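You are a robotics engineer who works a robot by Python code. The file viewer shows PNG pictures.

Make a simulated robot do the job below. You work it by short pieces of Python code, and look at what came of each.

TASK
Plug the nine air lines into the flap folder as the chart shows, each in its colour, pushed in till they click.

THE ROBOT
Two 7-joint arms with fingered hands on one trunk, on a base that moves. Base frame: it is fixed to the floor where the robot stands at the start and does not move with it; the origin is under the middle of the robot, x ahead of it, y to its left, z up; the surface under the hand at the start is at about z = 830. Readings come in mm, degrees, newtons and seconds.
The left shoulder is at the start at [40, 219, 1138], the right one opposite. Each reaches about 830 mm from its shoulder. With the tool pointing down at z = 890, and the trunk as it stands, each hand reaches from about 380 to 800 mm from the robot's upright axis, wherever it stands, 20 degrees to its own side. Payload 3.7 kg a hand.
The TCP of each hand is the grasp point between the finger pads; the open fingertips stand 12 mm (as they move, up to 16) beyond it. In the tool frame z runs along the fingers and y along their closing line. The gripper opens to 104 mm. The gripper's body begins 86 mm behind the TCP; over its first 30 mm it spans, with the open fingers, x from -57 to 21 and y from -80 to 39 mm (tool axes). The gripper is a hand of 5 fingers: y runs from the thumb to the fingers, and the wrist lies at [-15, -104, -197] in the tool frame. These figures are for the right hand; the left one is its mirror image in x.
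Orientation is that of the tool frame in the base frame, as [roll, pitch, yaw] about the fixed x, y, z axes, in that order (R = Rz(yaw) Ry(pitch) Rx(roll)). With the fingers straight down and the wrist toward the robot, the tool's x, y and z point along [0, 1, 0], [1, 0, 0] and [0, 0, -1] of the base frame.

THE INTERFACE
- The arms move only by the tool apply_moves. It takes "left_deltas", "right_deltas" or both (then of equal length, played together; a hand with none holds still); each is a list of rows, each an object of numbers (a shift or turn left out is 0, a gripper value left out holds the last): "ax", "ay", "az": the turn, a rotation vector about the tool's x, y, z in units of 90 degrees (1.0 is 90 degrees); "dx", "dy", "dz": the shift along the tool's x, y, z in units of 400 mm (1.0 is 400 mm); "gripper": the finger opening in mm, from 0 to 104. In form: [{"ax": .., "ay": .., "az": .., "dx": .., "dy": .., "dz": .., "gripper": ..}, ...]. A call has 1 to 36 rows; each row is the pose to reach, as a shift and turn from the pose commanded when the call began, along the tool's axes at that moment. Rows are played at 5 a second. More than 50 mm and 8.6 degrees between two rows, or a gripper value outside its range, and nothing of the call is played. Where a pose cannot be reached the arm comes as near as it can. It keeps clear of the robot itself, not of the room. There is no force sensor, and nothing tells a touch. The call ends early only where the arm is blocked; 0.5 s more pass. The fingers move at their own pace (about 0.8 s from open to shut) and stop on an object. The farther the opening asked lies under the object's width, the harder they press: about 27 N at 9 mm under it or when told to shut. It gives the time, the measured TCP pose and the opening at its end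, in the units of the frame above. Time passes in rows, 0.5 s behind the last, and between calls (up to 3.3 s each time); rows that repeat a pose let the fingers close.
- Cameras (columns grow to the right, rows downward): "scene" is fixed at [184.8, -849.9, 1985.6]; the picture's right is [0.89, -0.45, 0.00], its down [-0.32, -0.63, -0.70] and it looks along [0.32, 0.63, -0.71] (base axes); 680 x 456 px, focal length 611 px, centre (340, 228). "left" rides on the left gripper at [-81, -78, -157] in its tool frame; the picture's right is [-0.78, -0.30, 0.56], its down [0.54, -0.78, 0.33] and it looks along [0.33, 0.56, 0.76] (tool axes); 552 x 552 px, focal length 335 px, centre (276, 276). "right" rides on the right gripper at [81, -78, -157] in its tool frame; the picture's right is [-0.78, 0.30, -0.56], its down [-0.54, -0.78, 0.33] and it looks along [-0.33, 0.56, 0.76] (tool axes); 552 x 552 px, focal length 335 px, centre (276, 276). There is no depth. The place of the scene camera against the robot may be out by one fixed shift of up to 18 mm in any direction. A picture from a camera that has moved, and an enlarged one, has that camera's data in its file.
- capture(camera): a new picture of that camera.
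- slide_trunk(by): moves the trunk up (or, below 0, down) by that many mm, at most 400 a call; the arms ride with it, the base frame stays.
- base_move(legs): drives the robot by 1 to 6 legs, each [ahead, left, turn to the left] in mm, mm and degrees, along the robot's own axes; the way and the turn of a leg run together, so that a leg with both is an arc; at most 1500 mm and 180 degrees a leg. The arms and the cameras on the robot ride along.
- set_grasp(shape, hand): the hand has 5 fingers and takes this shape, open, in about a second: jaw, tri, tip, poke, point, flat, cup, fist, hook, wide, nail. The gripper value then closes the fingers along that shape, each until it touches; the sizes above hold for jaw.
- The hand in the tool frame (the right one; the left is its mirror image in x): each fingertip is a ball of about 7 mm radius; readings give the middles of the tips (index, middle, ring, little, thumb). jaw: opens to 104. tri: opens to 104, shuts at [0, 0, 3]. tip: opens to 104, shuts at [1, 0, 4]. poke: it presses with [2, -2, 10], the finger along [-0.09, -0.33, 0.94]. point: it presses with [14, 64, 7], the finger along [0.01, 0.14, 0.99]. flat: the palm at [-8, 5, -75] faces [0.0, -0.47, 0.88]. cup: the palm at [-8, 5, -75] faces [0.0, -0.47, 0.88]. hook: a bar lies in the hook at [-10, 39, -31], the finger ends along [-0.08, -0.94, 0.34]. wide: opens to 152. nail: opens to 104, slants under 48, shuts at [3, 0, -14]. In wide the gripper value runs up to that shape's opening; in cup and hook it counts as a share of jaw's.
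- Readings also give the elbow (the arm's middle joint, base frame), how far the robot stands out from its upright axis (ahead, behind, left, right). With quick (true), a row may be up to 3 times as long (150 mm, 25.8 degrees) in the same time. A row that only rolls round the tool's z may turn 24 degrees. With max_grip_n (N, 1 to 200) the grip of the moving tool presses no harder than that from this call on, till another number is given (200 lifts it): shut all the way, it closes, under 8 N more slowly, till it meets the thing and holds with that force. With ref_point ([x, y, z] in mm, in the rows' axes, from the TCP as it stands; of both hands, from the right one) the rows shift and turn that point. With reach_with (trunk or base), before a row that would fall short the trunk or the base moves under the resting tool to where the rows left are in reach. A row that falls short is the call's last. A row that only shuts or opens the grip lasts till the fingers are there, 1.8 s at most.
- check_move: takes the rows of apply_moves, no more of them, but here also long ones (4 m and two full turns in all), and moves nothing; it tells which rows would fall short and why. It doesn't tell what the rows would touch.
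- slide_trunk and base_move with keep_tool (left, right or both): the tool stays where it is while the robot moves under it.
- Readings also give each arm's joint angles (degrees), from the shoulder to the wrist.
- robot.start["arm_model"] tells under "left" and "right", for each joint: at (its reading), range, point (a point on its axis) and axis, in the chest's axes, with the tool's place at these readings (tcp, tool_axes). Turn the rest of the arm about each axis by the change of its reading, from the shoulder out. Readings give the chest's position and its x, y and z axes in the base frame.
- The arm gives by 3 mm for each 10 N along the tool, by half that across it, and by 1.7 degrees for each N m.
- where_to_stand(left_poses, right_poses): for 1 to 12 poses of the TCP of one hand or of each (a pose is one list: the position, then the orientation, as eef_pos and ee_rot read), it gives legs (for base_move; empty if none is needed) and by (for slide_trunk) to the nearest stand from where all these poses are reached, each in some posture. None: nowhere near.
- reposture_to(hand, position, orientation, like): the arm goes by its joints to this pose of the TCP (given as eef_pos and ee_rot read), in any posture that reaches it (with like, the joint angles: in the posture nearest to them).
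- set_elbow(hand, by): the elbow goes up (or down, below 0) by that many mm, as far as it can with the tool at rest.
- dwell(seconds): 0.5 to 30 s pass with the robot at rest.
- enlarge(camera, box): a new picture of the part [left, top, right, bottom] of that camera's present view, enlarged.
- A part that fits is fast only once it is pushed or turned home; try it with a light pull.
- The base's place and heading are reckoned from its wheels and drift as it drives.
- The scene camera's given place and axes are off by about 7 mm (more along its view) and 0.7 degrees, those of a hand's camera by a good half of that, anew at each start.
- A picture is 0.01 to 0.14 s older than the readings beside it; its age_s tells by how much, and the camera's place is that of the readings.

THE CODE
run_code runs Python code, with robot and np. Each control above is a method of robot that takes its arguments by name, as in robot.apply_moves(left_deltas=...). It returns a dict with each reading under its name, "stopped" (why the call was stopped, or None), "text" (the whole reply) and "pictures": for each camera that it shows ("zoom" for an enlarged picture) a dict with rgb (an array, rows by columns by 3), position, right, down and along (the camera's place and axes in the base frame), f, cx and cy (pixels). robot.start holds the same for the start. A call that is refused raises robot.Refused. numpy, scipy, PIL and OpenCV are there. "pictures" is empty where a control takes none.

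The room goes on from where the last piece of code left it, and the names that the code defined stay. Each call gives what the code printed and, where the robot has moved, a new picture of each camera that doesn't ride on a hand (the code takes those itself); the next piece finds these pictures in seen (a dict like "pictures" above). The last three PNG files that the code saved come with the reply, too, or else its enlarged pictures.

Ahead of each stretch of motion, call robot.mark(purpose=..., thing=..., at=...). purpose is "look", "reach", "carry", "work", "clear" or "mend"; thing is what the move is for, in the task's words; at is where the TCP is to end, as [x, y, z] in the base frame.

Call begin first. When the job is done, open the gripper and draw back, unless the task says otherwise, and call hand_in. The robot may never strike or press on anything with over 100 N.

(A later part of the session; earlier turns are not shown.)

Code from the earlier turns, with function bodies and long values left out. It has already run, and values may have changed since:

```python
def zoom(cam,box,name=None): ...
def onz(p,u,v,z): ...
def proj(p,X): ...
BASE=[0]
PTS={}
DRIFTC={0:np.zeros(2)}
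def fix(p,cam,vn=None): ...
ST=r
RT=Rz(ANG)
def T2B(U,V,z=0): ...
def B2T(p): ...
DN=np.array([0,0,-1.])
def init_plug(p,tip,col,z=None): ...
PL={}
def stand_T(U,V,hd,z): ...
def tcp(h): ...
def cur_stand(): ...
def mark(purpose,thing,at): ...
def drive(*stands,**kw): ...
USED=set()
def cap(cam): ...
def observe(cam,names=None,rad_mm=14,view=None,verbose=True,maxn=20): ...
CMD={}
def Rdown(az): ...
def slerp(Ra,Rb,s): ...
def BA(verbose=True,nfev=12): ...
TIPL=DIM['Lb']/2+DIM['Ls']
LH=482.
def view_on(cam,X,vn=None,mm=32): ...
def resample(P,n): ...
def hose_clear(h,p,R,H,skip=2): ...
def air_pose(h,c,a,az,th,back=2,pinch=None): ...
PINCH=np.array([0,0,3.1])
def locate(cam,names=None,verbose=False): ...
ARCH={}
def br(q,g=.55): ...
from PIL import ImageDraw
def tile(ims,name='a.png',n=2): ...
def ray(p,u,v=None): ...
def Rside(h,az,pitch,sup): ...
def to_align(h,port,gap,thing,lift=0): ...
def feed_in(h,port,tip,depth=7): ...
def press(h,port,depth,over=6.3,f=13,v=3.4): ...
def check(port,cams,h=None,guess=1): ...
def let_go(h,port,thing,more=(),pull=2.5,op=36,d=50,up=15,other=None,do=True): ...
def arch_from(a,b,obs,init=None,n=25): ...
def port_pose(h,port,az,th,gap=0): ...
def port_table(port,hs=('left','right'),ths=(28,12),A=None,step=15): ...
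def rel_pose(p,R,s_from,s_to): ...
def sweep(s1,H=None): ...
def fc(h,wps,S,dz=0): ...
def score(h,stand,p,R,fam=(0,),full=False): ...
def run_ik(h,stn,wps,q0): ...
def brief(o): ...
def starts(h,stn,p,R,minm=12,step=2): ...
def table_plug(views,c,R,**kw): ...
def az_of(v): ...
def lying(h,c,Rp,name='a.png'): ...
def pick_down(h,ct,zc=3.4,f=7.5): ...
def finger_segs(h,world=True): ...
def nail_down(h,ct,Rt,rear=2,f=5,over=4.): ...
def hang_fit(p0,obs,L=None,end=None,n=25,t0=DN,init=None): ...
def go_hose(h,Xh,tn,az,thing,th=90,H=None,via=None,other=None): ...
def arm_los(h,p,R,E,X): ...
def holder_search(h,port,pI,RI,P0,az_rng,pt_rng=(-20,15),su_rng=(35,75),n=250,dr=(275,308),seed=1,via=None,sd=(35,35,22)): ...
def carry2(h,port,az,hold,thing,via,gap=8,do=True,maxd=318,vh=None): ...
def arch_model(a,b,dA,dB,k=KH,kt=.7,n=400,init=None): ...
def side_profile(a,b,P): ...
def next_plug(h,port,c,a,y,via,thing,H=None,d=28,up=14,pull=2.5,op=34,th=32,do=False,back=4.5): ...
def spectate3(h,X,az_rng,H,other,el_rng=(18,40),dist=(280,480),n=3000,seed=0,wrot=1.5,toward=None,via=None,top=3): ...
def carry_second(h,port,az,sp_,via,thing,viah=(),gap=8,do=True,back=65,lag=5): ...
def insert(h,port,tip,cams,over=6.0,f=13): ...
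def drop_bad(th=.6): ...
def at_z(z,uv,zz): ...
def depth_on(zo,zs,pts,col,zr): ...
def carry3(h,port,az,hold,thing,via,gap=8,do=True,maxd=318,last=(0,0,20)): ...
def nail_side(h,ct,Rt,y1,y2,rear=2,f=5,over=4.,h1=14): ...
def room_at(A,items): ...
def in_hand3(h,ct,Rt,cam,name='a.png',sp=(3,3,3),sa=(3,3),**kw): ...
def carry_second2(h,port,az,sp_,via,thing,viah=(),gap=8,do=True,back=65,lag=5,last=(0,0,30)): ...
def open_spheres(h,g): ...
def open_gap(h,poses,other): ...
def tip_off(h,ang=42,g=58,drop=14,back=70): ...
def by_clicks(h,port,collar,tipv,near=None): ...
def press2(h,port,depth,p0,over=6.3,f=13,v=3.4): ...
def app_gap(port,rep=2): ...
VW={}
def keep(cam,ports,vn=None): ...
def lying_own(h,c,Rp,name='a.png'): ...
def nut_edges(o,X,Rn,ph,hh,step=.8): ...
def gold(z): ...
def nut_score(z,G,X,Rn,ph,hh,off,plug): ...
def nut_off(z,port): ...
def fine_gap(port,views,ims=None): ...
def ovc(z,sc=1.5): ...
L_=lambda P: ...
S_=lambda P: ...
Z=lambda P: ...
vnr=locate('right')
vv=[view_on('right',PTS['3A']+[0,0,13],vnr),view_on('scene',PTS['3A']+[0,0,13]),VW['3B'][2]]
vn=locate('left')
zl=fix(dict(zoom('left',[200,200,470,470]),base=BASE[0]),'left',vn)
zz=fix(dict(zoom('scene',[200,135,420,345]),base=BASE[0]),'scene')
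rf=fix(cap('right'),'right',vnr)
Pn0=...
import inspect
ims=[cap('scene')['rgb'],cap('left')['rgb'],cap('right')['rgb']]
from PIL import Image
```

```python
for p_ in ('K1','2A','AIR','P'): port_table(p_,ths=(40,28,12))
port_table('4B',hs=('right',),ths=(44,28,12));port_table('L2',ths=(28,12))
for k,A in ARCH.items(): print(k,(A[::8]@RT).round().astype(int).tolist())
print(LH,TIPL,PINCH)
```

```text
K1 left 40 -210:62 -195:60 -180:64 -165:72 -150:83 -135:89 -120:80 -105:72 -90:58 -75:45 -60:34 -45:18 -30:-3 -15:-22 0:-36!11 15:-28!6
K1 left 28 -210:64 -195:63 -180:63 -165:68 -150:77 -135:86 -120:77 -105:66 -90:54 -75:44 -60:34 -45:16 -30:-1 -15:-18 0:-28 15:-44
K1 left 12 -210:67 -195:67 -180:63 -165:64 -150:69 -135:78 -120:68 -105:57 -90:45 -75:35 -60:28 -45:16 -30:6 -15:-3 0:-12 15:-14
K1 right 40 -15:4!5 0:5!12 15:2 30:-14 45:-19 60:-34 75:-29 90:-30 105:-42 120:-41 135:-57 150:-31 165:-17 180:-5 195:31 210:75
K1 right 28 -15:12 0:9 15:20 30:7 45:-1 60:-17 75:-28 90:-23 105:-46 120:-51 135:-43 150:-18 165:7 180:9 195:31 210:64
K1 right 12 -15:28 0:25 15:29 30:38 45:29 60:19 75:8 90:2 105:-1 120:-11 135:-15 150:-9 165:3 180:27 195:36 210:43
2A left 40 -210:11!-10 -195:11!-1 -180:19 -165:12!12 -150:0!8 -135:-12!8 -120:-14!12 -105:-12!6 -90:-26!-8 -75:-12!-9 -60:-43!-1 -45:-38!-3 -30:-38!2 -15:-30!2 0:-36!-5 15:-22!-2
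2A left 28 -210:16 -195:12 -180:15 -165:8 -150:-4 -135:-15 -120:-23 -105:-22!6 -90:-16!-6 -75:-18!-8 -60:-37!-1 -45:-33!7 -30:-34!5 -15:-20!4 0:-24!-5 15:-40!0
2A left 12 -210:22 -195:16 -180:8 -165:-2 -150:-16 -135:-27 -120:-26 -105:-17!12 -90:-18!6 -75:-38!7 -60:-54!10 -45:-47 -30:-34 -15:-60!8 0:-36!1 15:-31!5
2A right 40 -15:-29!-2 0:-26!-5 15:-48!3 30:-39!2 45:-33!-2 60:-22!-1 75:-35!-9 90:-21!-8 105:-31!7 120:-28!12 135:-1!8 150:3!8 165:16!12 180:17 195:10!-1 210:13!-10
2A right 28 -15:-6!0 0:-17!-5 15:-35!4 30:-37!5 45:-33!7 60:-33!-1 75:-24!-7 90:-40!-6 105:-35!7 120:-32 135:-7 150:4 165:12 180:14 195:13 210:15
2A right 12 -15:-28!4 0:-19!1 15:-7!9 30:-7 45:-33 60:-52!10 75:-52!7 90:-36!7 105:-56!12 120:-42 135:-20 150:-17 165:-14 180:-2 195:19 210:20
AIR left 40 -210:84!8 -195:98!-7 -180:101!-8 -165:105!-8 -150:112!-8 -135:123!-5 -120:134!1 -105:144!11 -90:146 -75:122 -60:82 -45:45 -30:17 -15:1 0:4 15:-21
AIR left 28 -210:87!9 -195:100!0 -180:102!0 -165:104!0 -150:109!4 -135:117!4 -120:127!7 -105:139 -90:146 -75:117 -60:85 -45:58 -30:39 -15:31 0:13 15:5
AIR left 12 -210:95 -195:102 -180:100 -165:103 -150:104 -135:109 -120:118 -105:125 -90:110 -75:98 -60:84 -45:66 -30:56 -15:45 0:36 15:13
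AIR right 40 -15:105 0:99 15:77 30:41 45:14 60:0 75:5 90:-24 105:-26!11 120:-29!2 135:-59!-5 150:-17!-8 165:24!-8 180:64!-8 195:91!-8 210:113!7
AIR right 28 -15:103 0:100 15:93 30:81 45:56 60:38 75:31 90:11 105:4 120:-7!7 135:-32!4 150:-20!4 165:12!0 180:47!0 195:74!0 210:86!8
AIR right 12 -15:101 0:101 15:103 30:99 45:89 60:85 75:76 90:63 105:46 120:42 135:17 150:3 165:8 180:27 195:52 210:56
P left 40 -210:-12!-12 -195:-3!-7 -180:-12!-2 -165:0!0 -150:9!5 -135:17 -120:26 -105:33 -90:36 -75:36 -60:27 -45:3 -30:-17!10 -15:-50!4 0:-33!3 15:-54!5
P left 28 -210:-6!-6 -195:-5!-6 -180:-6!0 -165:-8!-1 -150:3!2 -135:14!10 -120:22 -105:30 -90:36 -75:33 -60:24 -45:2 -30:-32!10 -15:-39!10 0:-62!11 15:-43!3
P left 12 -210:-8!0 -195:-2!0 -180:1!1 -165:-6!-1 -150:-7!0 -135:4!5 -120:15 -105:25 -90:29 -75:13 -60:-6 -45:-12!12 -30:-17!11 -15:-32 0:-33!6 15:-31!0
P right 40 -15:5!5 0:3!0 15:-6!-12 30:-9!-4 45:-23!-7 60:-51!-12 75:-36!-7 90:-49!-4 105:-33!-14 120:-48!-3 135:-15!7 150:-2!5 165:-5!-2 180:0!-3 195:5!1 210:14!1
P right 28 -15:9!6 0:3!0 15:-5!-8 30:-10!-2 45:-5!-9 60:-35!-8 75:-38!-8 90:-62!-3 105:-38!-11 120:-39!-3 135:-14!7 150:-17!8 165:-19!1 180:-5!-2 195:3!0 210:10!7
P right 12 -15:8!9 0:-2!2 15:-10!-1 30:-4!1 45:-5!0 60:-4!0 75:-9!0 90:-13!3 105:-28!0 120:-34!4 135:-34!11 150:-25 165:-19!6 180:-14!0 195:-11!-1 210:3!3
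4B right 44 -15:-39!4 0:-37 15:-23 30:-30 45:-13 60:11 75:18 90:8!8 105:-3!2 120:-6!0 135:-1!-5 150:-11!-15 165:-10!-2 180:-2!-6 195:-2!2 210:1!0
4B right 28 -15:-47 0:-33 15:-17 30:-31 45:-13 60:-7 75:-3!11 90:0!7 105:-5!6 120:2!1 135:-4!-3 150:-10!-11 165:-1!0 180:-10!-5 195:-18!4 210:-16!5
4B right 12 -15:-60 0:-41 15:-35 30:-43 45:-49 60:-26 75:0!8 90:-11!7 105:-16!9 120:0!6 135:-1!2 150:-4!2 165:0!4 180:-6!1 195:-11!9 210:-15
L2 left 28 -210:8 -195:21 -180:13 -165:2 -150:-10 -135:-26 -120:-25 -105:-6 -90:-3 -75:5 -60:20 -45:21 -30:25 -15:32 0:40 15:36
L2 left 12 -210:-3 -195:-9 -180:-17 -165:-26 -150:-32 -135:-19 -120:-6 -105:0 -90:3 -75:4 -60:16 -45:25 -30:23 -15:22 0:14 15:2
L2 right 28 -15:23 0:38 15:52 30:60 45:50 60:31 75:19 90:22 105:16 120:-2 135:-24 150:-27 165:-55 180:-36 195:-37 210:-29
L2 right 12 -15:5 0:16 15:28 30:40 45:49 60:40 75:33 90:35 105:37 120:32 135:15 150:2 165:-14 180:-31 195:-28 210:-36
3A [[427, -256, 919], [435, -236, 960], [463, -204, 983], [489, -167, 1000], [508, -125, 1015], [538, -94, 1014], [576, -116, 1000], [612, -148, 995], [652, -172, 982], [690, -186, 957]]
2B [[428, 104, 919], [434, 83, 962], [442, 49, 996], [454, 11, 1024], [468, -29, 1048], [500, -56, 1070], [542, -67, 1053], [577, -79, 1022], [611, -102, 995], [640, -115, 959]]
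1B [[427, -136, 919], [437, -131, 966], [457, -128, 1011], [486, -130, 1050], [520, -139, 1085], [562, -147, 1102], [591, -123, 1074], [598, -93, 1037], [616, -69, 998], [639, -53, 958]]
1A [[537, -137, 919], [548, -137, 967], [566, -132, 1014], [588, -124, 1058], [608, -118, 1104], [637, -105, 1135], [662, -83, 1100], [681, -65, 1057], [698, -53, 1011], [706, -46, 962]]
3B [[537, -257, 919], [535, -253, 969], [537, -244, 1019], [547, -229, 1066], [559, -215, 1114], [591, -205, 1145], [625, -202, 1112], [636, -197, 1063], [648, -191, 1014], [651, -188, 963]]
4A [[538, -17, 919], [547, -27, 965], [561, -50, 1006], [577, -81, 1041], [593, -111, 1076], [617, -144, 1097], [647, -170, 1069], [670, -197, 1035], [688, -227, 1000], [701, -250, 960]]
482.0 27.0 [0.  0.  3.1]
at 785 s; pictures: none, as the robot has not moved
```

```python
print([j['range'] for j in robot.start['arm_model']['left']['joints']] if 'joints' in robot.start['arm_model']['left'] else robot.start['arm_model']['left'])
print({k:v for k,v in ST.items() if k not in('text','pictures')})
print({k:(B2T(v[0]).round().tolist(),az_of(v[1][:,0])) for k,v in PL.items()})
zs=[zoom('scene',[130,90,350,200]),zoom('left',[0,0,140,200])];tile([br(z,.8) for z in zs],'a.png',2)
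```

```text
{'at': [3.2, 107.76, 26.16, 98.5, 103.35, -79.19, 16.25], 'range': [[-66.0, 170.0], [-23.0, 147.0], [-147.0, 147.0], [2.0, 144.0], [-164.0, 164.0], [-115.0, 115.0], [-172.0, 172.0]], 'point': [[38.0, 148.6, 0.9], [38.0, 217.1, 1.0], [36.4, 307.7, 30.2], [49.9, 516.3, 107.6], [133.2, 509.0, 154.4], [305.4, 454.4, 238.1], [338.6, 454.5, 194.2]], 'axis': [[0.0, -1.0, -0.0018], [0.9983, -0.0001, 0.0576], [0.0176, -0.9518, -0.3062], [0.4893, 0.2752, -0.8275], [-0.8649, 0.2744, -0.4202], [-0.2214, -0.96, -0.1712], [-0.6046, -0.0026, 0.7965]], 'slides': [False, False, False, False, False, False, False], 'tcp': [410.5, 440.0, 41.1], 'tool_axes': [[-0.0016, 1.0, 0.0021], [1.0, 0.0015, 0.0035], [0.0035, 0.0021, -1.0]]}
{'stopped': None, 'time': 785.4, 'left_eef_pos': [576.4, 182.1, 1227.0], 'left_ee_rot': [-130.6, 28.0, 161.6], 'left_finger_gap': 52.9, 'left_shape': 'tri', 'left_fingertips': [[-8.9, 33.5, 4.3], [9.3, 34.7, 3.8], [25.1, -7.0, -54.8], [36.6, -8.7, -61.4], [0.3, -35.1, 3.5]], 'left_joint angles': [97.2, 31.1, -66.8, 84.8, 97.3, -87.0, 106.2], 'left_elbow': [275.3, 435.0, 1269.0], 'right_eef_pos': [752.4, -27.4, 903.1], 'right_ee_rot': [178.9, -45.6, 128.8], 'right_finger_gap': 4.4, 'right_shape': 'tri', 'right_fingertips': [[8.6, 8.9, 5.3], [-6.8, 6.2, 4.8], [-25.0, -4.0, -65.7], [-37.1, -6.1, -71.1], [1.3, -12.3, 3.3]], 'right_joint angles': [54.6, 29.8, -38.1, 37.6, 103.6, -66.4, -23.3], 'right_elbow': [474.9, -274.0, 1077.7], "right joints allow a turn about the tool's z of": [90.0, -10.0], 'trunk travel left (down, up)': [-463.0, 8.0], 'robot x, y, heading': [93.0, -13.7, 19.2], 'stands out': [684.0, 294.0, 444.0, 461.0], 'chest position': [95.3, -16.1, 1227.3], 'chest axes': [[0.9463, 0.3233, -0.0022], [-0.3233, 0.9463, 0.0002], [0.0022, 0.0005, 1.0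]]}
{'KA1': ([398.0, -397.0, 828.0], 174.1), 'KA2': ([394.0, -438.0, 828.0], 174.2), 'KB1': ([710.0, -582.0, 828.0], 40.1), 'KB2': ([737.0, -614.0, 828.0], 40.0), 'BA1': ([861.0, -557.0, 828.0], -85.6), 'BA2': ([819.0, -560.0, 828.0], -85.7), 'BB1': ([993.0, -501.0, 828.0], 83.9), 'BB2': ([951.0, -497.0, 828.0], 83.9), 'KD1': ([470.0, 351.0, 827.0], -152.9), 'KD2': ([456.0, 409.0, 827.0], 179.2), 'KC1': ([499.0, 547.0, 827.0], 135.4), 'KC2': ([466.0, 517.0, 827.0], 138.5), 'BD1': ([830.0, 436.0, 827.0], 53.5), 'BD2': ([863.0, 412.0, 827.0], 51.8), 'BC1': ([887.0, 315.0, 827.0], -20.5), 'BC2': ([879.0, 279.0, 827.0], -22.6)}
at 785 s; pictures: a.png
```

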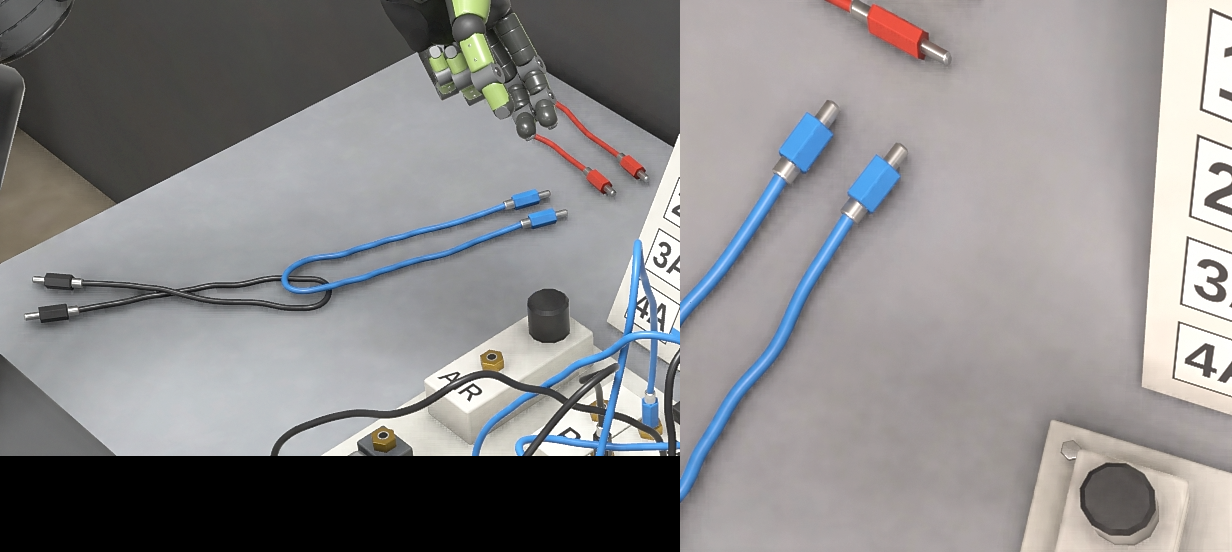

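```python
print([B2T(np.r_[DRIFTC[k],0])[:2].round().tolist() for k in DRIFTC])
print(robot.start['stands out'])
zs=[zoom('scene',[60,300,360,456]),zoom('scene',[0,0,240,200])];tile([br(z,.6) for z in zs],'a.png',2)
print(list(robot.start['pictures'].keys()))
Image.fromarray(np.asarray(br(robot.start['pictures']['scene'],.7))).resize((1020,684)).save('b.png')
```

```text
[[0.0, 0.0], [131.0, -263.0], [41.0, 81.0], [143.0, 85.0], [125.0, -146.0], [158.0, -374.0], [84.0, -42.0]]
[664.0, 359.0, 589.0, 369.0]
['scene', 'right', 'left']
at 785 s; pictures: a.png, b.png
```

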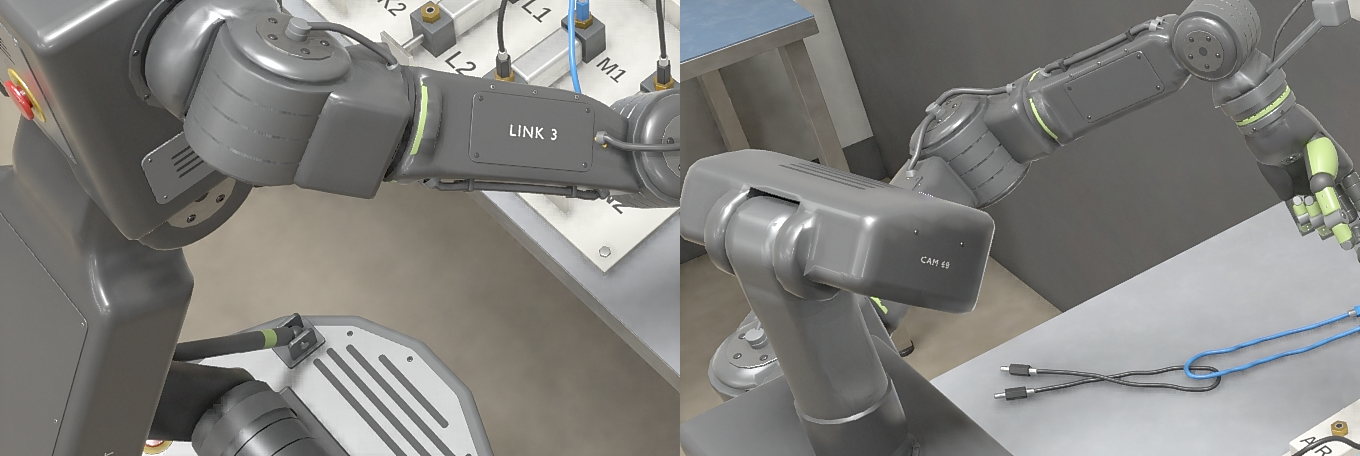

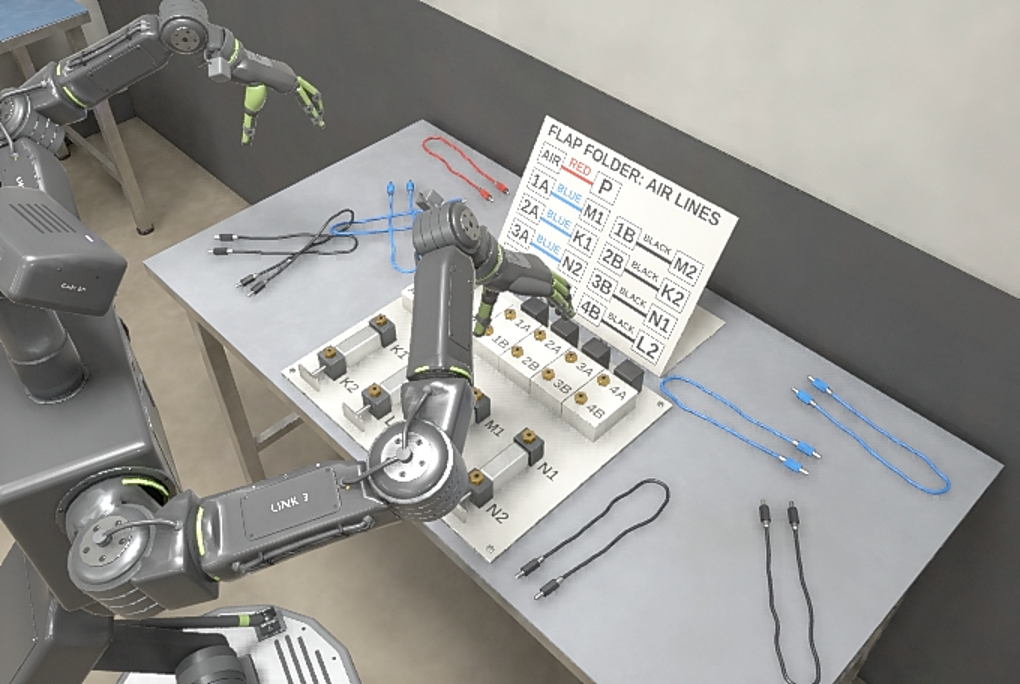

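```python
s0=fix(dict(robot.start['pictures']['scene'],base=0),'scene');s1=fix(cap('scene'),'scene')
for uv in [(197,325),(243,480),(222,345),(262,475)]:
    o,d=ray(s0,uv[0]/1.5,uv[1]/1.5);dT=B2T(d*1000);oT=B2T(o);print(uv,[(oT+dT*(U_-oT[0])/dT[0]).round().tolist() for U_ in (360,400)])
for z_ in (120,200,280):
    P=np.array([B2T(onz(s1,60+u/680*300,300+v/456*200*0+v/456*156 if False else 0,z_)) for u,v in [(0,0)]])
zb=fix(zoom('scene',[80,356,230,456]),'scene');zb2=fix(zoom('scene',[150,370,280,456]),'scene');print(zb2['rgb'].shape)
tile([br(zb2,.7)],'a.png',1)
```

```text
(197, 325) [[360.0, 476.0, 729.0], [400.0, 592.0, 619.0]]
(243, 480) [[360.0, 528.0, 162.0], [400.0, 648.0, 4.0]]
(222, 345) [[360.0, 382.0, 742.0], [400.0, 489.0, 633.0]]
(262, 475) [[360.0, 396.0, 312.0], [400.0, 505.0, 167.0]]
(456, 680, 3)
at 785 s; pictures: a.png
```

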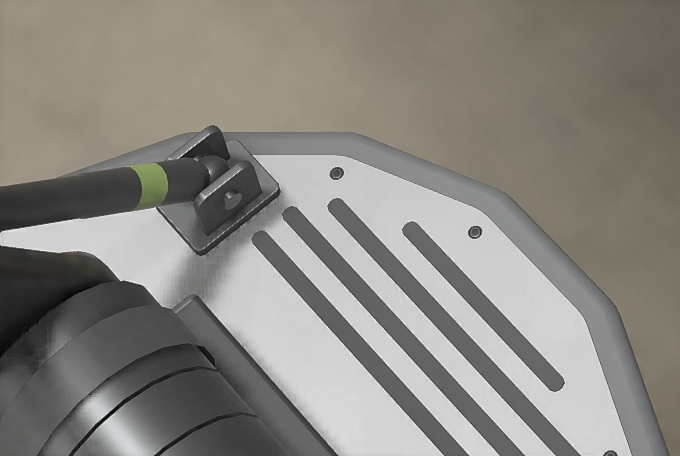

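```python
s=cur_stand();print(s)
for z_ in (150,220,290,350):
    P=np.array([B2T(onz(zb2,u,v,z_))[:2]-s[:2] for u,v in [(185,132),(358,133),(503,192),(612,302),(665,450)]]);print(z_,P.round().tolist(),np.linalg.norm(P,axis=1).round())
im=br(robot.start['pictures']['scene'],.6).crop((90,160,220,340)).resize((650,900),Image.BICUBIC);d=ImageDraw.Draw(im)
for U_,V_ in [(365,500),(365,545),(410,500)]:
    a,b=[(proj(s0,T2B(U_,V_,0)*[1,1,0]+[0,0,z_])-[90,160])*5 for z_ in (0,790)];d.line([*a,*b],fill='red')
tile([im],'a.png',1)
```

```text
[  91.6  -41.2    0.5 1227.3]
150 [[159.0, 269.0], [236.0, 190.0], [276.0, 93.0], [277.0, -11.0], [240.0, -104.0]] [312. 303. 291. 277. 261.]
220 [[145.0, 227.0], [220.0, 152.0], [258.0, 59.0], [259.0, -42.0], [223.0, -131.0]] [270. 267. 265. 263. 259.]
290 [[132.0, 186.0], [204.0, 114.0], [240.0, 24.0], [241.0, -72.0], [207.0, -159.0]] [228. 233. 241. 252. 260.]
350 [[120.0, 150.0], [190.0, 81.0], [225.0, -6.0], [226.0, -99.0], [192.0, -182.0]] [193. 206. 225. 247. 265.]
at 785 s; pictures: a.png
```

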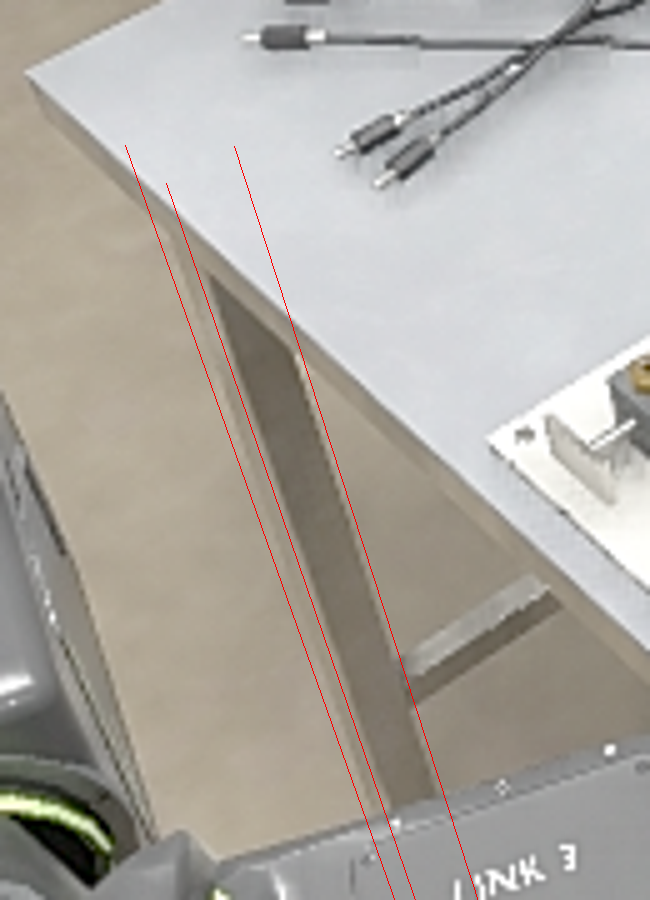

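```python
zr=fix(zoom('scene',[270,95,360,155]),'scene');zk=fix(zoom('scene',[130,140,220,200]),'scene');zbl=fix(zoom('scene',[250,115,340,175]),'scene')
tile([br(zr,.8),br(zk,.8),br(zbl,.8)],'a.png',2)
pk=(PL['BC1'][0]+[0,0,4],Rdown(-110.5))
for s in [(170,200,-38,1226),(170,250,-38,1226),(170,250,-50,1226),(170,200,-50,1226),(170,200,-60,1226),(170,250,-50,1180),(170,150,-50,1226),(170,150,-38,1226),(150,250,-60,1226)]:
    stn=stand_T(*s);print(s,'pick',int(score('left',stn,*pk)),'K1',[int(score('left',stn,*port_pose('left','K1',t,28))) for t in (-105,-120,-135,-150,-165,-180)],'2A',[[int(score('left',stn,*port_pose('left','2A',t,th))) for t in (-165,-180,-195,-210)] for th in (12,28,44)])
```

```text
(170, 200, -38, 1226) pick -99 K1 [0, 4, 9, 16, 23, 31] 2A [[40, 21, 1, -99], [17, -99, -99, -99], [-99, -99, -99, -99]]
(170, 250, -38, 1226) pick -99 K1 [6, 9, 13, 20, 28, 36] 2A [[18, 0, -99, -99], [-2, -99, -99, -99], [-99, -99, -99, -99]]
(170, 250, -50, 1226) pick -1 K1 [-99, 1, 6, 12, 19, 27] 2A [[48, 29, 9, -99], [26, 1, -99, -99], [2, -99, -99, -99]]
(170, 200, -50, 1226) pick -99 K1 [-99, -99, 3, 9, 16, 23] 2A [[57, 50, 30, 11], [45, 20, -3, -99], [20, -99, -99, -99]]
(170, 200, -60, 1226) pick 0 K1 [-99, -99, -99, 5, 11, 18] 2A [[49, 50, 49, 33], [50, 42, 18, -2], [40, 11, -99, -99]]
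(170, 250, -50, 1180) pick 7 K1 [-99, -99, 1, 7, 15, 23] 2A [[54, 35, 15, -99], [33, 7, -99, -99], [11, -99, -99, -99]]
(170, 150, -50, 1226) pick -99 K1 [-99, -99, 1, 7, 14, 20] 2A [[53, 52, 50, 30], [53, 38, 15, -99], [35, 7, -99, -99]]
(170, 150, -38, 1226) pick -99 K1 [-99, 0, 6, 13, 20, 27] 2A [[58, 41, 21, 2], [35, 10, -99, -99], [9, -99, -99, -99]]
(150, 250, -60, 1226) pick -99 K1 [-99, -99, 4, 10, 17, 25] 2A [[55, 43, 23, 3], [38, 13, -99, -99], [13, -99, -99, -99]]
at 785 s; pictures: a.png
```

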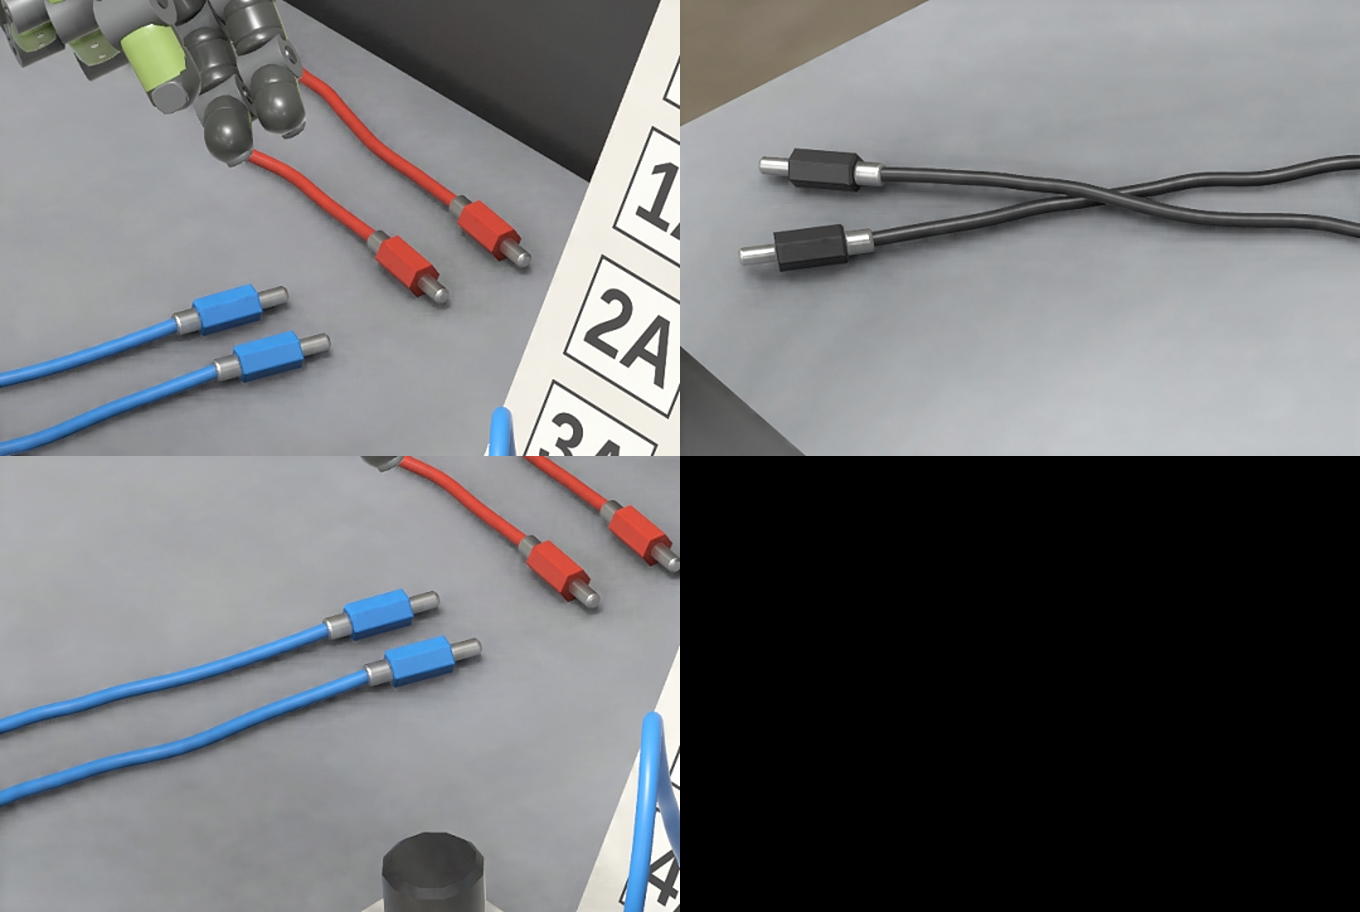

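```python
for k,z,tp,cl in [('RA1',zr,(443,297),(375,241)),('RA2',zr,(524,260),(457,205)),('KC1',zk,(80,165),(200,175)),('KC2',zk,(60,255),(192,238)),('BC1',zbl,(438,145),(330,173)),('BC2',zbl,(480,192),(370,219))]:
    c,R=init_plug(z,tp,cl);f=table_plug([z],c,R);PL[k]=(f[0],f[1]);print(k,B2T(f[0]).round(1),az_of(f[1][:,0]))
M2A=resample(arch_model('K1','2A',0,0),80);MP=resample(arch_model('AIR','P',0,0),80)
print((M2A[::6]@RT).round().astype(int).tolist());print((MP[::6]@RT).round().astype(int).tolist())
for k,A in ARCH.items():
    D=np.linalg.norm(M2A[:,None]-A[None],axis=2);i,j=np.unravel_index(D.argmin(),D.shape);print(k,int(D.min()),B2T(M2A[i]).round(),B2T(A[j]).round())
```

```text
RA1 [960.6 283.6 827.8] -99.0
RA2 [1002.   277.1  827.8] -99.1
KC1 [484.5 534.1 827.8] 128.0
KC2 [454.9 498.  827.8] 146.9
BC1 [886.9 314.2 827.8] -19.7
BC2 [877.9 279.3 827.8] -21.3
[[538, 103, 919], [544, 97, 954], [556, 81, 985], [571, 61, 1012], [586, 41, 1038], [600, 24, 1067], [611, 9, 1098], [631, -17, 1101], [644, -33, 1071], [656, -50, 1041], [671, -69, 1014], [686, -89, 987], [699, -105, 957], [705, -113, 922]]
[[668, 113, 919], [669, 110, 955], [670, 104, 991], [672, 96, 1027], [674, 88, 1062], [675, 80, 1098], [678, 71, 1133], [684, 40, 1136], [687, 29, 1103], [688, 23, 1067], [689, 16, 1031], [691, 9, 995], [692, 3, 959], [693, 1, 922]]
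3A 74 [ 706. -114.  916.] [ 707. -188.  919.]
2B 52 [ 705. -113.  922.] [ 652. -116.  919.]
1B 55 [ 669.  -66. 1019.] [622. -65. 988.]
1A 27 [ 666.  -63. 1023.] [ 691.  -59. 1034.]
3B 91 [ 706. -114.  916.] [ 652. -188.  919.]
4A 83 [ 652.  -44. 1051.] [ 579.  -84. 1045.]
at 785 s; pictures: none, as the robot has not moved
```

```python
pkR=(PL['RA1'][0]+[0,0,4],Rdown(-9))
for s in [(170,200,-20,1180),(170,200,-32,1226),(170,230,-32,1180),(170,230,-40,1200),(170,150,-32,1180),(170,230,-55,1180)]:
    stn=stand_T(*s);print(s,'pick',int(score('left',stn,*pkR)),'AIR L',[int(score('left',stn,*port_pose('left','AIR',t,28))) for t in (-75,-90,-105,-120)],'AIR R',[int(score('right',stn,*port_pose('right','AIR',t,28))) for t in (0,15,30,45,60)],'P L',[[int(score('left',stn,*port_pose('left','P',t,th))) for t in (-55,-65,-75,-90)] for th in (12,28,44)],'K1 R',[int(score('right',stn,*port_pose('right','K1',t,28))) for t in (-15,0,15,30)])
for th in (12,28,44): print(th,[(t,hose_clear('left',*port_pose('left','P',t,th),MP[:45],2)[0]) for t in (-45,-55,-65,-75,-90,-105)])
```

```text
(170, 200, -20, 1180) pick 3 AIR L [25, 25, 29, 35] AIR R [-22, -3, 16, 32, 39] P L [[9, 19, 27, 37], [21, 28, 36, 46], [20, 30, 40, 42]] K1 R [-16, -7, -3, 6]
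(170, 200, -32, 1226) pick 20 AIR L [19, 20, 23, 29] AIR R [-59, -38, -19, -1, 11] P L [[21, 27, 30, 40], [15, 23, 31, 38], [22, 30, 35, 36]] K1 R [-40, -23, -5, 10]
(170, 230, -32, 1180) pick 27 AIR L [19, 19, 22, 27] AIR R [-45, -25, -6, 10, 24] P L [[24, 28, 33, 38], [16, 23, 31, 40], [14, 24, 35, 35]] K1 R [-29, -14, 0, 14]
(170, 230, -40, 1200) pick 38 AIR L [14, 14, 17, 23] AIR R [-68, -48, -29, -13, -1] P L [[19, 25, 30, 36], [13, 21, 29, 34], [15, 23, 30, 31]] K1 R [-45, -29, -10, 8]
(170, 150, -32, 1180) pick 31 AIR L [9, 11, 15, 22] AIR R [-79, -59, -40, -22, -7] P L [[20, 27, 30, 33], [14, 22, 28, 27], [15, 24, 23, 25]] K1 R [-64, -50, -33, -15]
(170, 230, -55, 1180) pick 41 AIR L [2, 3, 6, 12] AIR R [-72, -83, -68, -55, -47] P L [[12, 19, 25, 26], [7, 14, 21, 20], [6, 16, 17, 17]] K1 R [-74, -58, -41, -23]
12 [(-45, 34), (-55, 29), (-65, 28), (-75, 32), (-90, 18), (-105, -1)]
28 [(-45, 28), (-55, 18), (-65, 15), (-75, 19), (-90, -1), (-105, -27)]
44 [(-45, 27), (-55, 13), (-65, 6), (-75, 9), (-90, -13), (-105, -25)]
at 785 s; pictures: none, as the robot has not moved
```

```python
ps=let_go('right','4A','blue line 4A-L1',d=55,up=30)
VW['4A']=[];keep('right',['4A']);keep('scene',['4A']);keep('left',['4A'])
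ims=[];print(fine_gap('4A',VW['4A'],ims));tile(ims,'a.png',3)
```

```text
right 12 rows {'table': 64, 'board': 13, 'chart': 83, 'wall': 284, 'plugs': 64} arm 159 q [ 67.  27. -39.  16. 103. -75. -33.] elbow [ 403. -396. 1127.] margin 5 max j2 29
right hand would fall short: row 11, 12 (row 11: joint 4 at its end (1 is at the shoulder); short by 10.0 mm and 0.0 degrees; the last pose is in reach with the trunk moved by -50.0 mm; with reach_with the robot looks for a place from which the rows are in reach)
right fingertips at the last pose, as now bent (base frame): [[787.0, -58.0, 935.0], [793.0, -69.0, 923.0], [823.0, -125.0, 960.0], [828
NOT PLAYED
330 {'r:4A': (7, 1)}
4A kept scene 1479
4A kept left 575
4A front [[0.09, 0.15, -0.16], [0.09, 0.13, -0.18], [0.11, 0.35, -0.23]] tilt [-0.4 -0.7] [69. 50.]
-0.16452981351437757
at 785 s; pictures: scene, a.png
```

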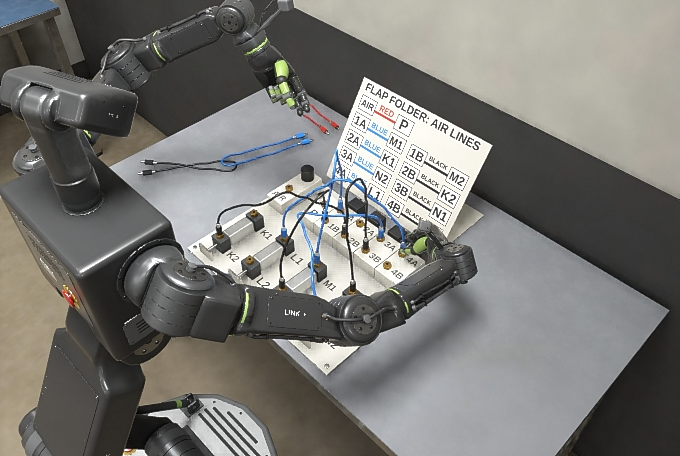

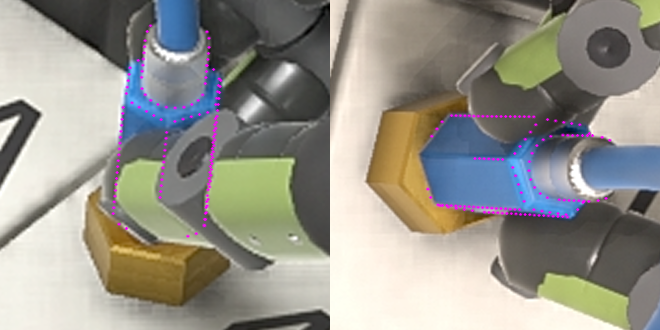

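```python
p,R=tcp('right');Rw=Rside('right',58,32,0);T3=lambda U,V,z:T2B(U,V,0)*[1,1,0]+[0,0,z]
print(B2T(T3(574,-267,1290)))
more=[(T3(690,-335,965),slerp(R,Rw,.35),36,26),(T3(630,-350,1120),slerp(R,Rw,.7),38,38),(T3(570,-285,1285),Rw,40,38)]
ps=let_go('right','4A','blue line 4A-L1',more=more,d=26,up=12,do=False)
print([hose_clear('right',a,b,ARCH['4A'],0)[0] for a,b,_ in ps['right']])
```

```text
[ 574. -267. 1290.]
right 23 rows {'table': 64, 'board': 13, 'chart': 83, 'wall': 295, 'plugs': 64} arm 159 q [ 65.  70. -26. 125.  70. -73. 102.] elbow [ 248. -559. 1194.] margin 18 max j2 79
250 {'r:4A': (7, 1)}
[12, 9, 7, 7, 7, 7, 7, 11, 23, 34, 52, 68, 85, 106, 129, 151, 171, 183, 190, 201, 212, 220, 223]
at 785 s; pictures: scene
```

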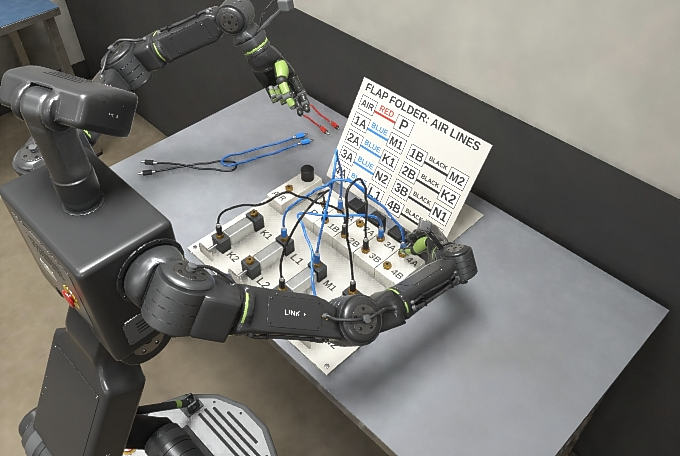

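```python
more=[(T3(692,-335,965),slerp(R,Rw,.35),36,26),(T3(665,-345,1120),slerp(R,Rw,.7),38,38),(T3(640,-280,1280),Rw,40,38)]
ps=let_go('right','4A','blue line 4A-L1',more=more,d=26,up=12,do=True)
VW['4A']=[];keep('right',['4A']);keep('scene',['4A']);keep('left',['4A'])
ims=[];print(fine_gap('4A',VW['4A'],ims));tile(ims,'a.png',3)
tile([ovc(fix(cap('left'),'left')),ovc(fix(cap('right'),'right'))],'b.png',2)
```

```text
right 22 rows {'table': 64, 'board': 13, 'chart': 83, 'wall': 295, 'plugs': 64} arm 159 q [ 70.  60. -35. 112.  64. -71.  96.] elbow [ 298. -533. 1186.] margin 25 max j2 68
242 {'r:4A': (7, 1)}
right t 791.8 tcp [ 639.2 -280.7 1279.9] gap 39.8 q [ 71.  61. -35. 113.  65. -71.  96.] elbow [ 292.9 -535.5 1188.3] chest z 1226.6
   err [-0.8 -0.7 -0.1] [ 0.  -0.3  0.4]
right sees ['4B', 'P'] corr [0.41, -0.33, 0.47, 0.01, -0.12, -0.08] maxres px 0.01
4A kept scene 1479
4A kept left 573
4A front [[0.05, 0.08, -0.15], [0.06, 0.09, -0.16], [0.26, 0.32, -0.04]] tilt [1.  0.8] [55. 85.]
-0.15170779216884966
at 792 s; pictures: scene, a.png, b.png
```

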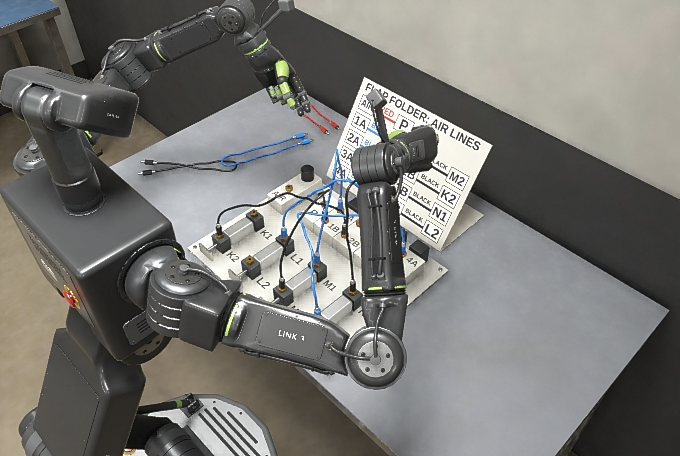

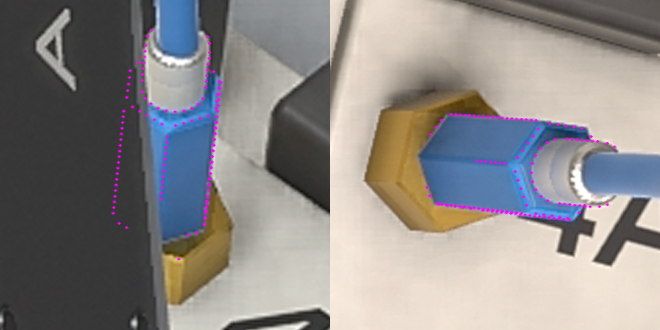

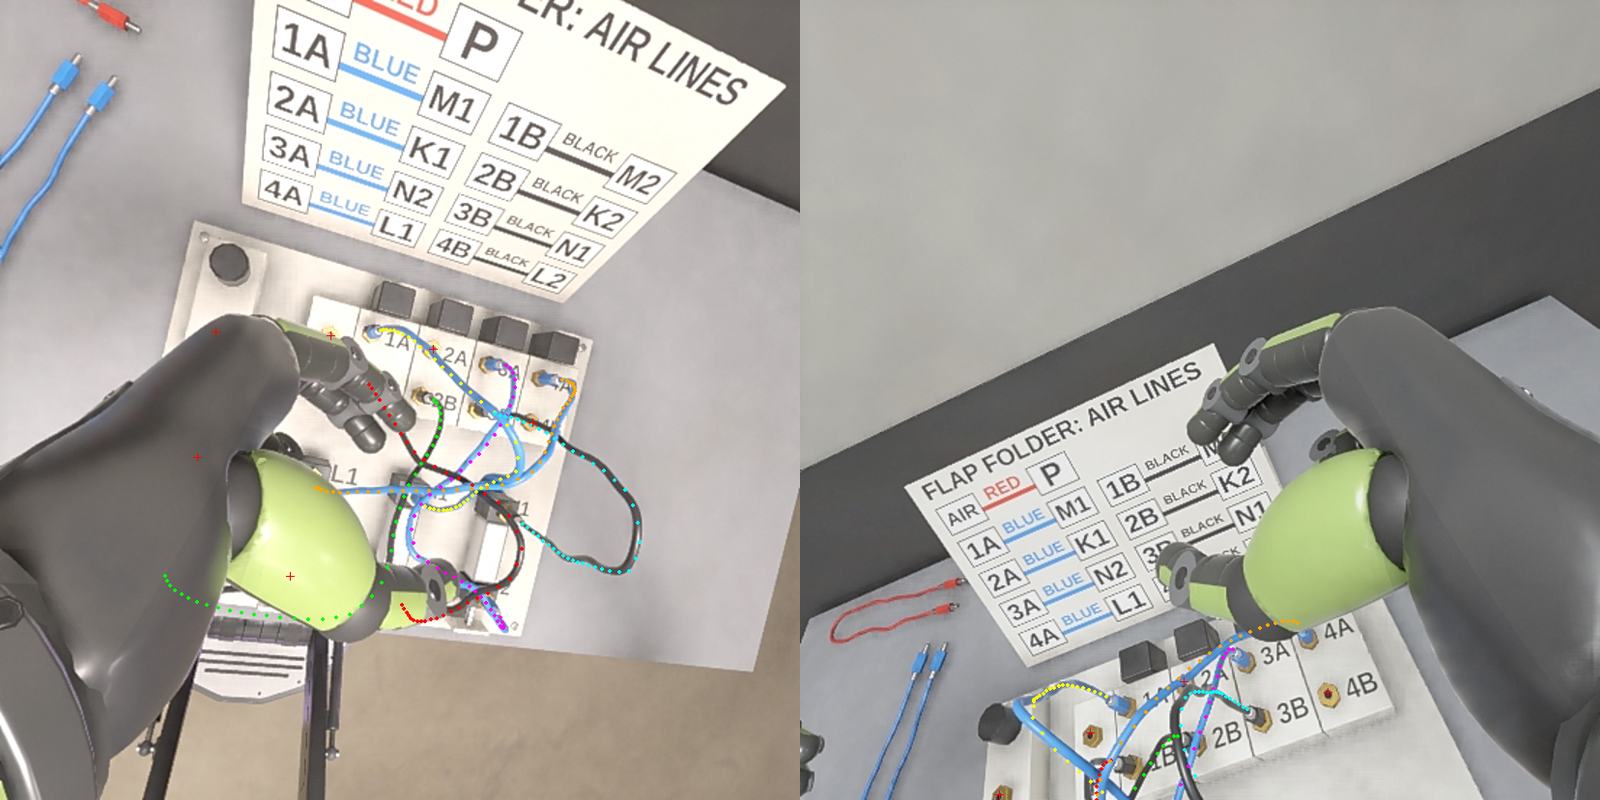

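```python
s0=cur_stand();cR=PL['RA1'][0];Rd=Rdown(-9)
def simred(s):
    stn=stand_T(*s);print(s)
    RL=Rside('left',-65,20,0);Xl=T3(690,110,965)
    wl=[(T3(800,220,1150),slerp(rel_pose(*tcp('left'),s0,s)[1],Rd,.6)),(cR+[0,0,40],Rd),(cR+[0,0,3],Rd),(T3(950,295,1100),slerp(Rd,Rside('left',-99,20,0),.7)),(T3(930,300,1390),Rside('left',-75,20,0)),(T3(690,110,1455),RL),(T3(665,200,1400),RL),air_pose('left',Xl+T2B(40,40,0)*[1,1,0],DN,-135,30,4),air_pose('left',Xl,DN,-135,30,4),port_pose('left','P',-90,30,25),port_pose('left','P',-90,30),air_pose('left',T3(680,100,1170),DN,-70,30,4),port_pose('left','AIR',-100,30)]
    o=run_ik('left',stn,wl,ST['left_joint angles']);print(' L',brief(o))
    wr=[(T3(690,110,1320),Rside('right',30,10,0)),(T3(690,110,1320),Rside('right',25,15,-55)),(T3(705,-10,1215),Rside('right',20,20,-55))]
    o=run_ik('right',stn,wr,ST['right_joint angles']);print(' R',brief(o),[a[4].round().tolist() for a in o],o[-1][0].round())
for s in [(170,210,-33,1226),(170,240,-28,1226),(170,240,-33,1226)]: simred(s)
sweep((170,230,-31))
```

```text
(170, 210, -33, 1226)
 L [62,21,E1247] [63,26,E1150] [49,45,E1132] [68,47,E1190] [75,48,E1255] [73,15,E1337] [69,11,E1287] [89,7,E1187] [68,37,E1186] [65,32,E1111] [39,37,E1100] [45,1,E1224] [62,5,E1128]
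 R [59,19,E1197] [8,20,E1238] [23,33,E1184] [[370.0, -136.0, 1198.0], [335.0, -192.0, 1238.0], [276.0, -247.0, 1184.0]] [ 82.  23. -86. 105. -20. -50. 130.]
(170, 240, -28, 1226)
 L [50,23,E1255] [51,28,E1143] [35,33,E1124] [56,38,E1181] [63,53,E1265] [62,20,E1354] [58,15,E1308] [74,11,E1177] [56,44,E1179] [52,40,E1112] [27,47,E1100] [34,4,E1230] [50,7,E1112]
 R [59,22,E1186] [18,29,E1219] [33,31,E1168] [[376.0, -131.0, 1187.0], [336.0, -189.0, 1220.0], [269.0, -238.0, 1169.0]] [ 77.  33. -81. 109. -19. -47. 126.]
(170, 240, -33, 1226)
 L [58,21,E1250] [59,27,E1148] [45,43,E1130] [66,47,E1188] [72,52,E1258] [70,16,E1345] [63,12,E1299] [83,8,E1183] [64,39,E1181] [60,35,E1109] [33,42,E1098] [40,1,E1223] [56,4,E1118]
 R [59,22,E1189] [13,24,E1221] [26,36,E1168] [[358.0, -125.0, 1189.0], [320.0, -180.0, 1222.0], [259.0, -226.0, 1169.0]] [ 78.  27. -82. 104. -20. -44. 127.]
sweep room/arch/forearm {'left': [284, 105, 293], 'right': [300, 137, 252]}
at 792 s; pictures: none, as the robot has not moved
```

```python
mark('reach','red line AIR-P',cR+[0,0,40]);r=drive((168,235,-28));print(r['stopped']);CMD.clear()
observe('left');observe('right');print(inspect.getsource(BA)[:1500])
tile([ovc(fix(cap('left'),'left')),ovc(fix(cap('right'),'right'))],'b.png',2)
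```

```text
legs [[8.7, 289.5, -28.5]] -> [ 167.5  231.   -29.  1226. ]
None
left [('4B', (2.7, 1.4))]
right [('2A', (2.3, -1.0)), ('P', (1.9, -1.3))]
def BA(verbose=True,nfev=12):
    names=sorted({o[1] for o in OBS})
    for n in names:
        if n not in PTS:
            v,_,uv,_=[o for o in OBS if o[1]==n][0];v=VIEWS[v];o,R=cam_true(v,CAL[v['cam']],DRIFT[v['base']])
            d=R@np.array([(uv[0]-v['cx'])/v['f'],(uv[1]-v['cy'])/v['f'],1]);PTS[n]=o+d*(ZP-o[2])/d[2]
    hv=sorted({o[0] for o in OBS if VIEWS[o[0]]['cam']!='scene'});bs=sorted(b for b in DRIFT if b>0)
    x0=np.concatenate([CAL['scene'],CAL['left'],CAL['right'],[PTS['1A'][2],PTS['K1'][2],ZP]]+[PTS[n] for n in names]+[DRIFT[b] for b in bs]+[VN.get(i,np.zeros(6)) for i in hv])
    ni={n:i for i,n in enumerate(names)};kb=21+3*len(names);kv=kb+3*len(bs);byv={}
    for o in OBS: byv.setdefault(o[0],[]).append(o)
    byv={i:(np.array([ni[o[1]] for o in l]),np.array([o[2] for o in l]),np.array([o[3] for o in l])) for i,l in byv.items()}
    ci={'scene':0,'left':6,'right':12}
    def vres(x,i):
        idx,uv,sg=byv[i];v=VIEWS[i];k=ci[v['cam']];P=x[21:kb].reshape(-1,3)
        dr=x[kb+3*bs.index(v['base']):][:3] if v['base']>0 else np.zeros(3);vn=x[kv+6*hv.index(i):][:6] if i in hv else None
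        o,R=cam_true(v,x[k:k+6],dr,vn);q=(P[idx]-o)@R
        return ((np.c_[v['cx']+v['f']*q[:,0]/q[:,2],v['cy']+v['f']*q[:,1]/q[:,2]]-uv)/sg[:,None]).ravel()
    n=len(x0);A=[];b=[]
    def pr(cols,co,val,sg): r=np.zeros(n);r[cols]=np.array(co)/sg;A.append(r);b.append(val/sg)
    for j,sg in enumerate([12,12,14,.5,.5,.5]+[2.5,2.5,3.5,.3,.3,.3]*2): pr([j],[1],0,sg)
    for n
at 794 s; pictures: scene, b.png
```

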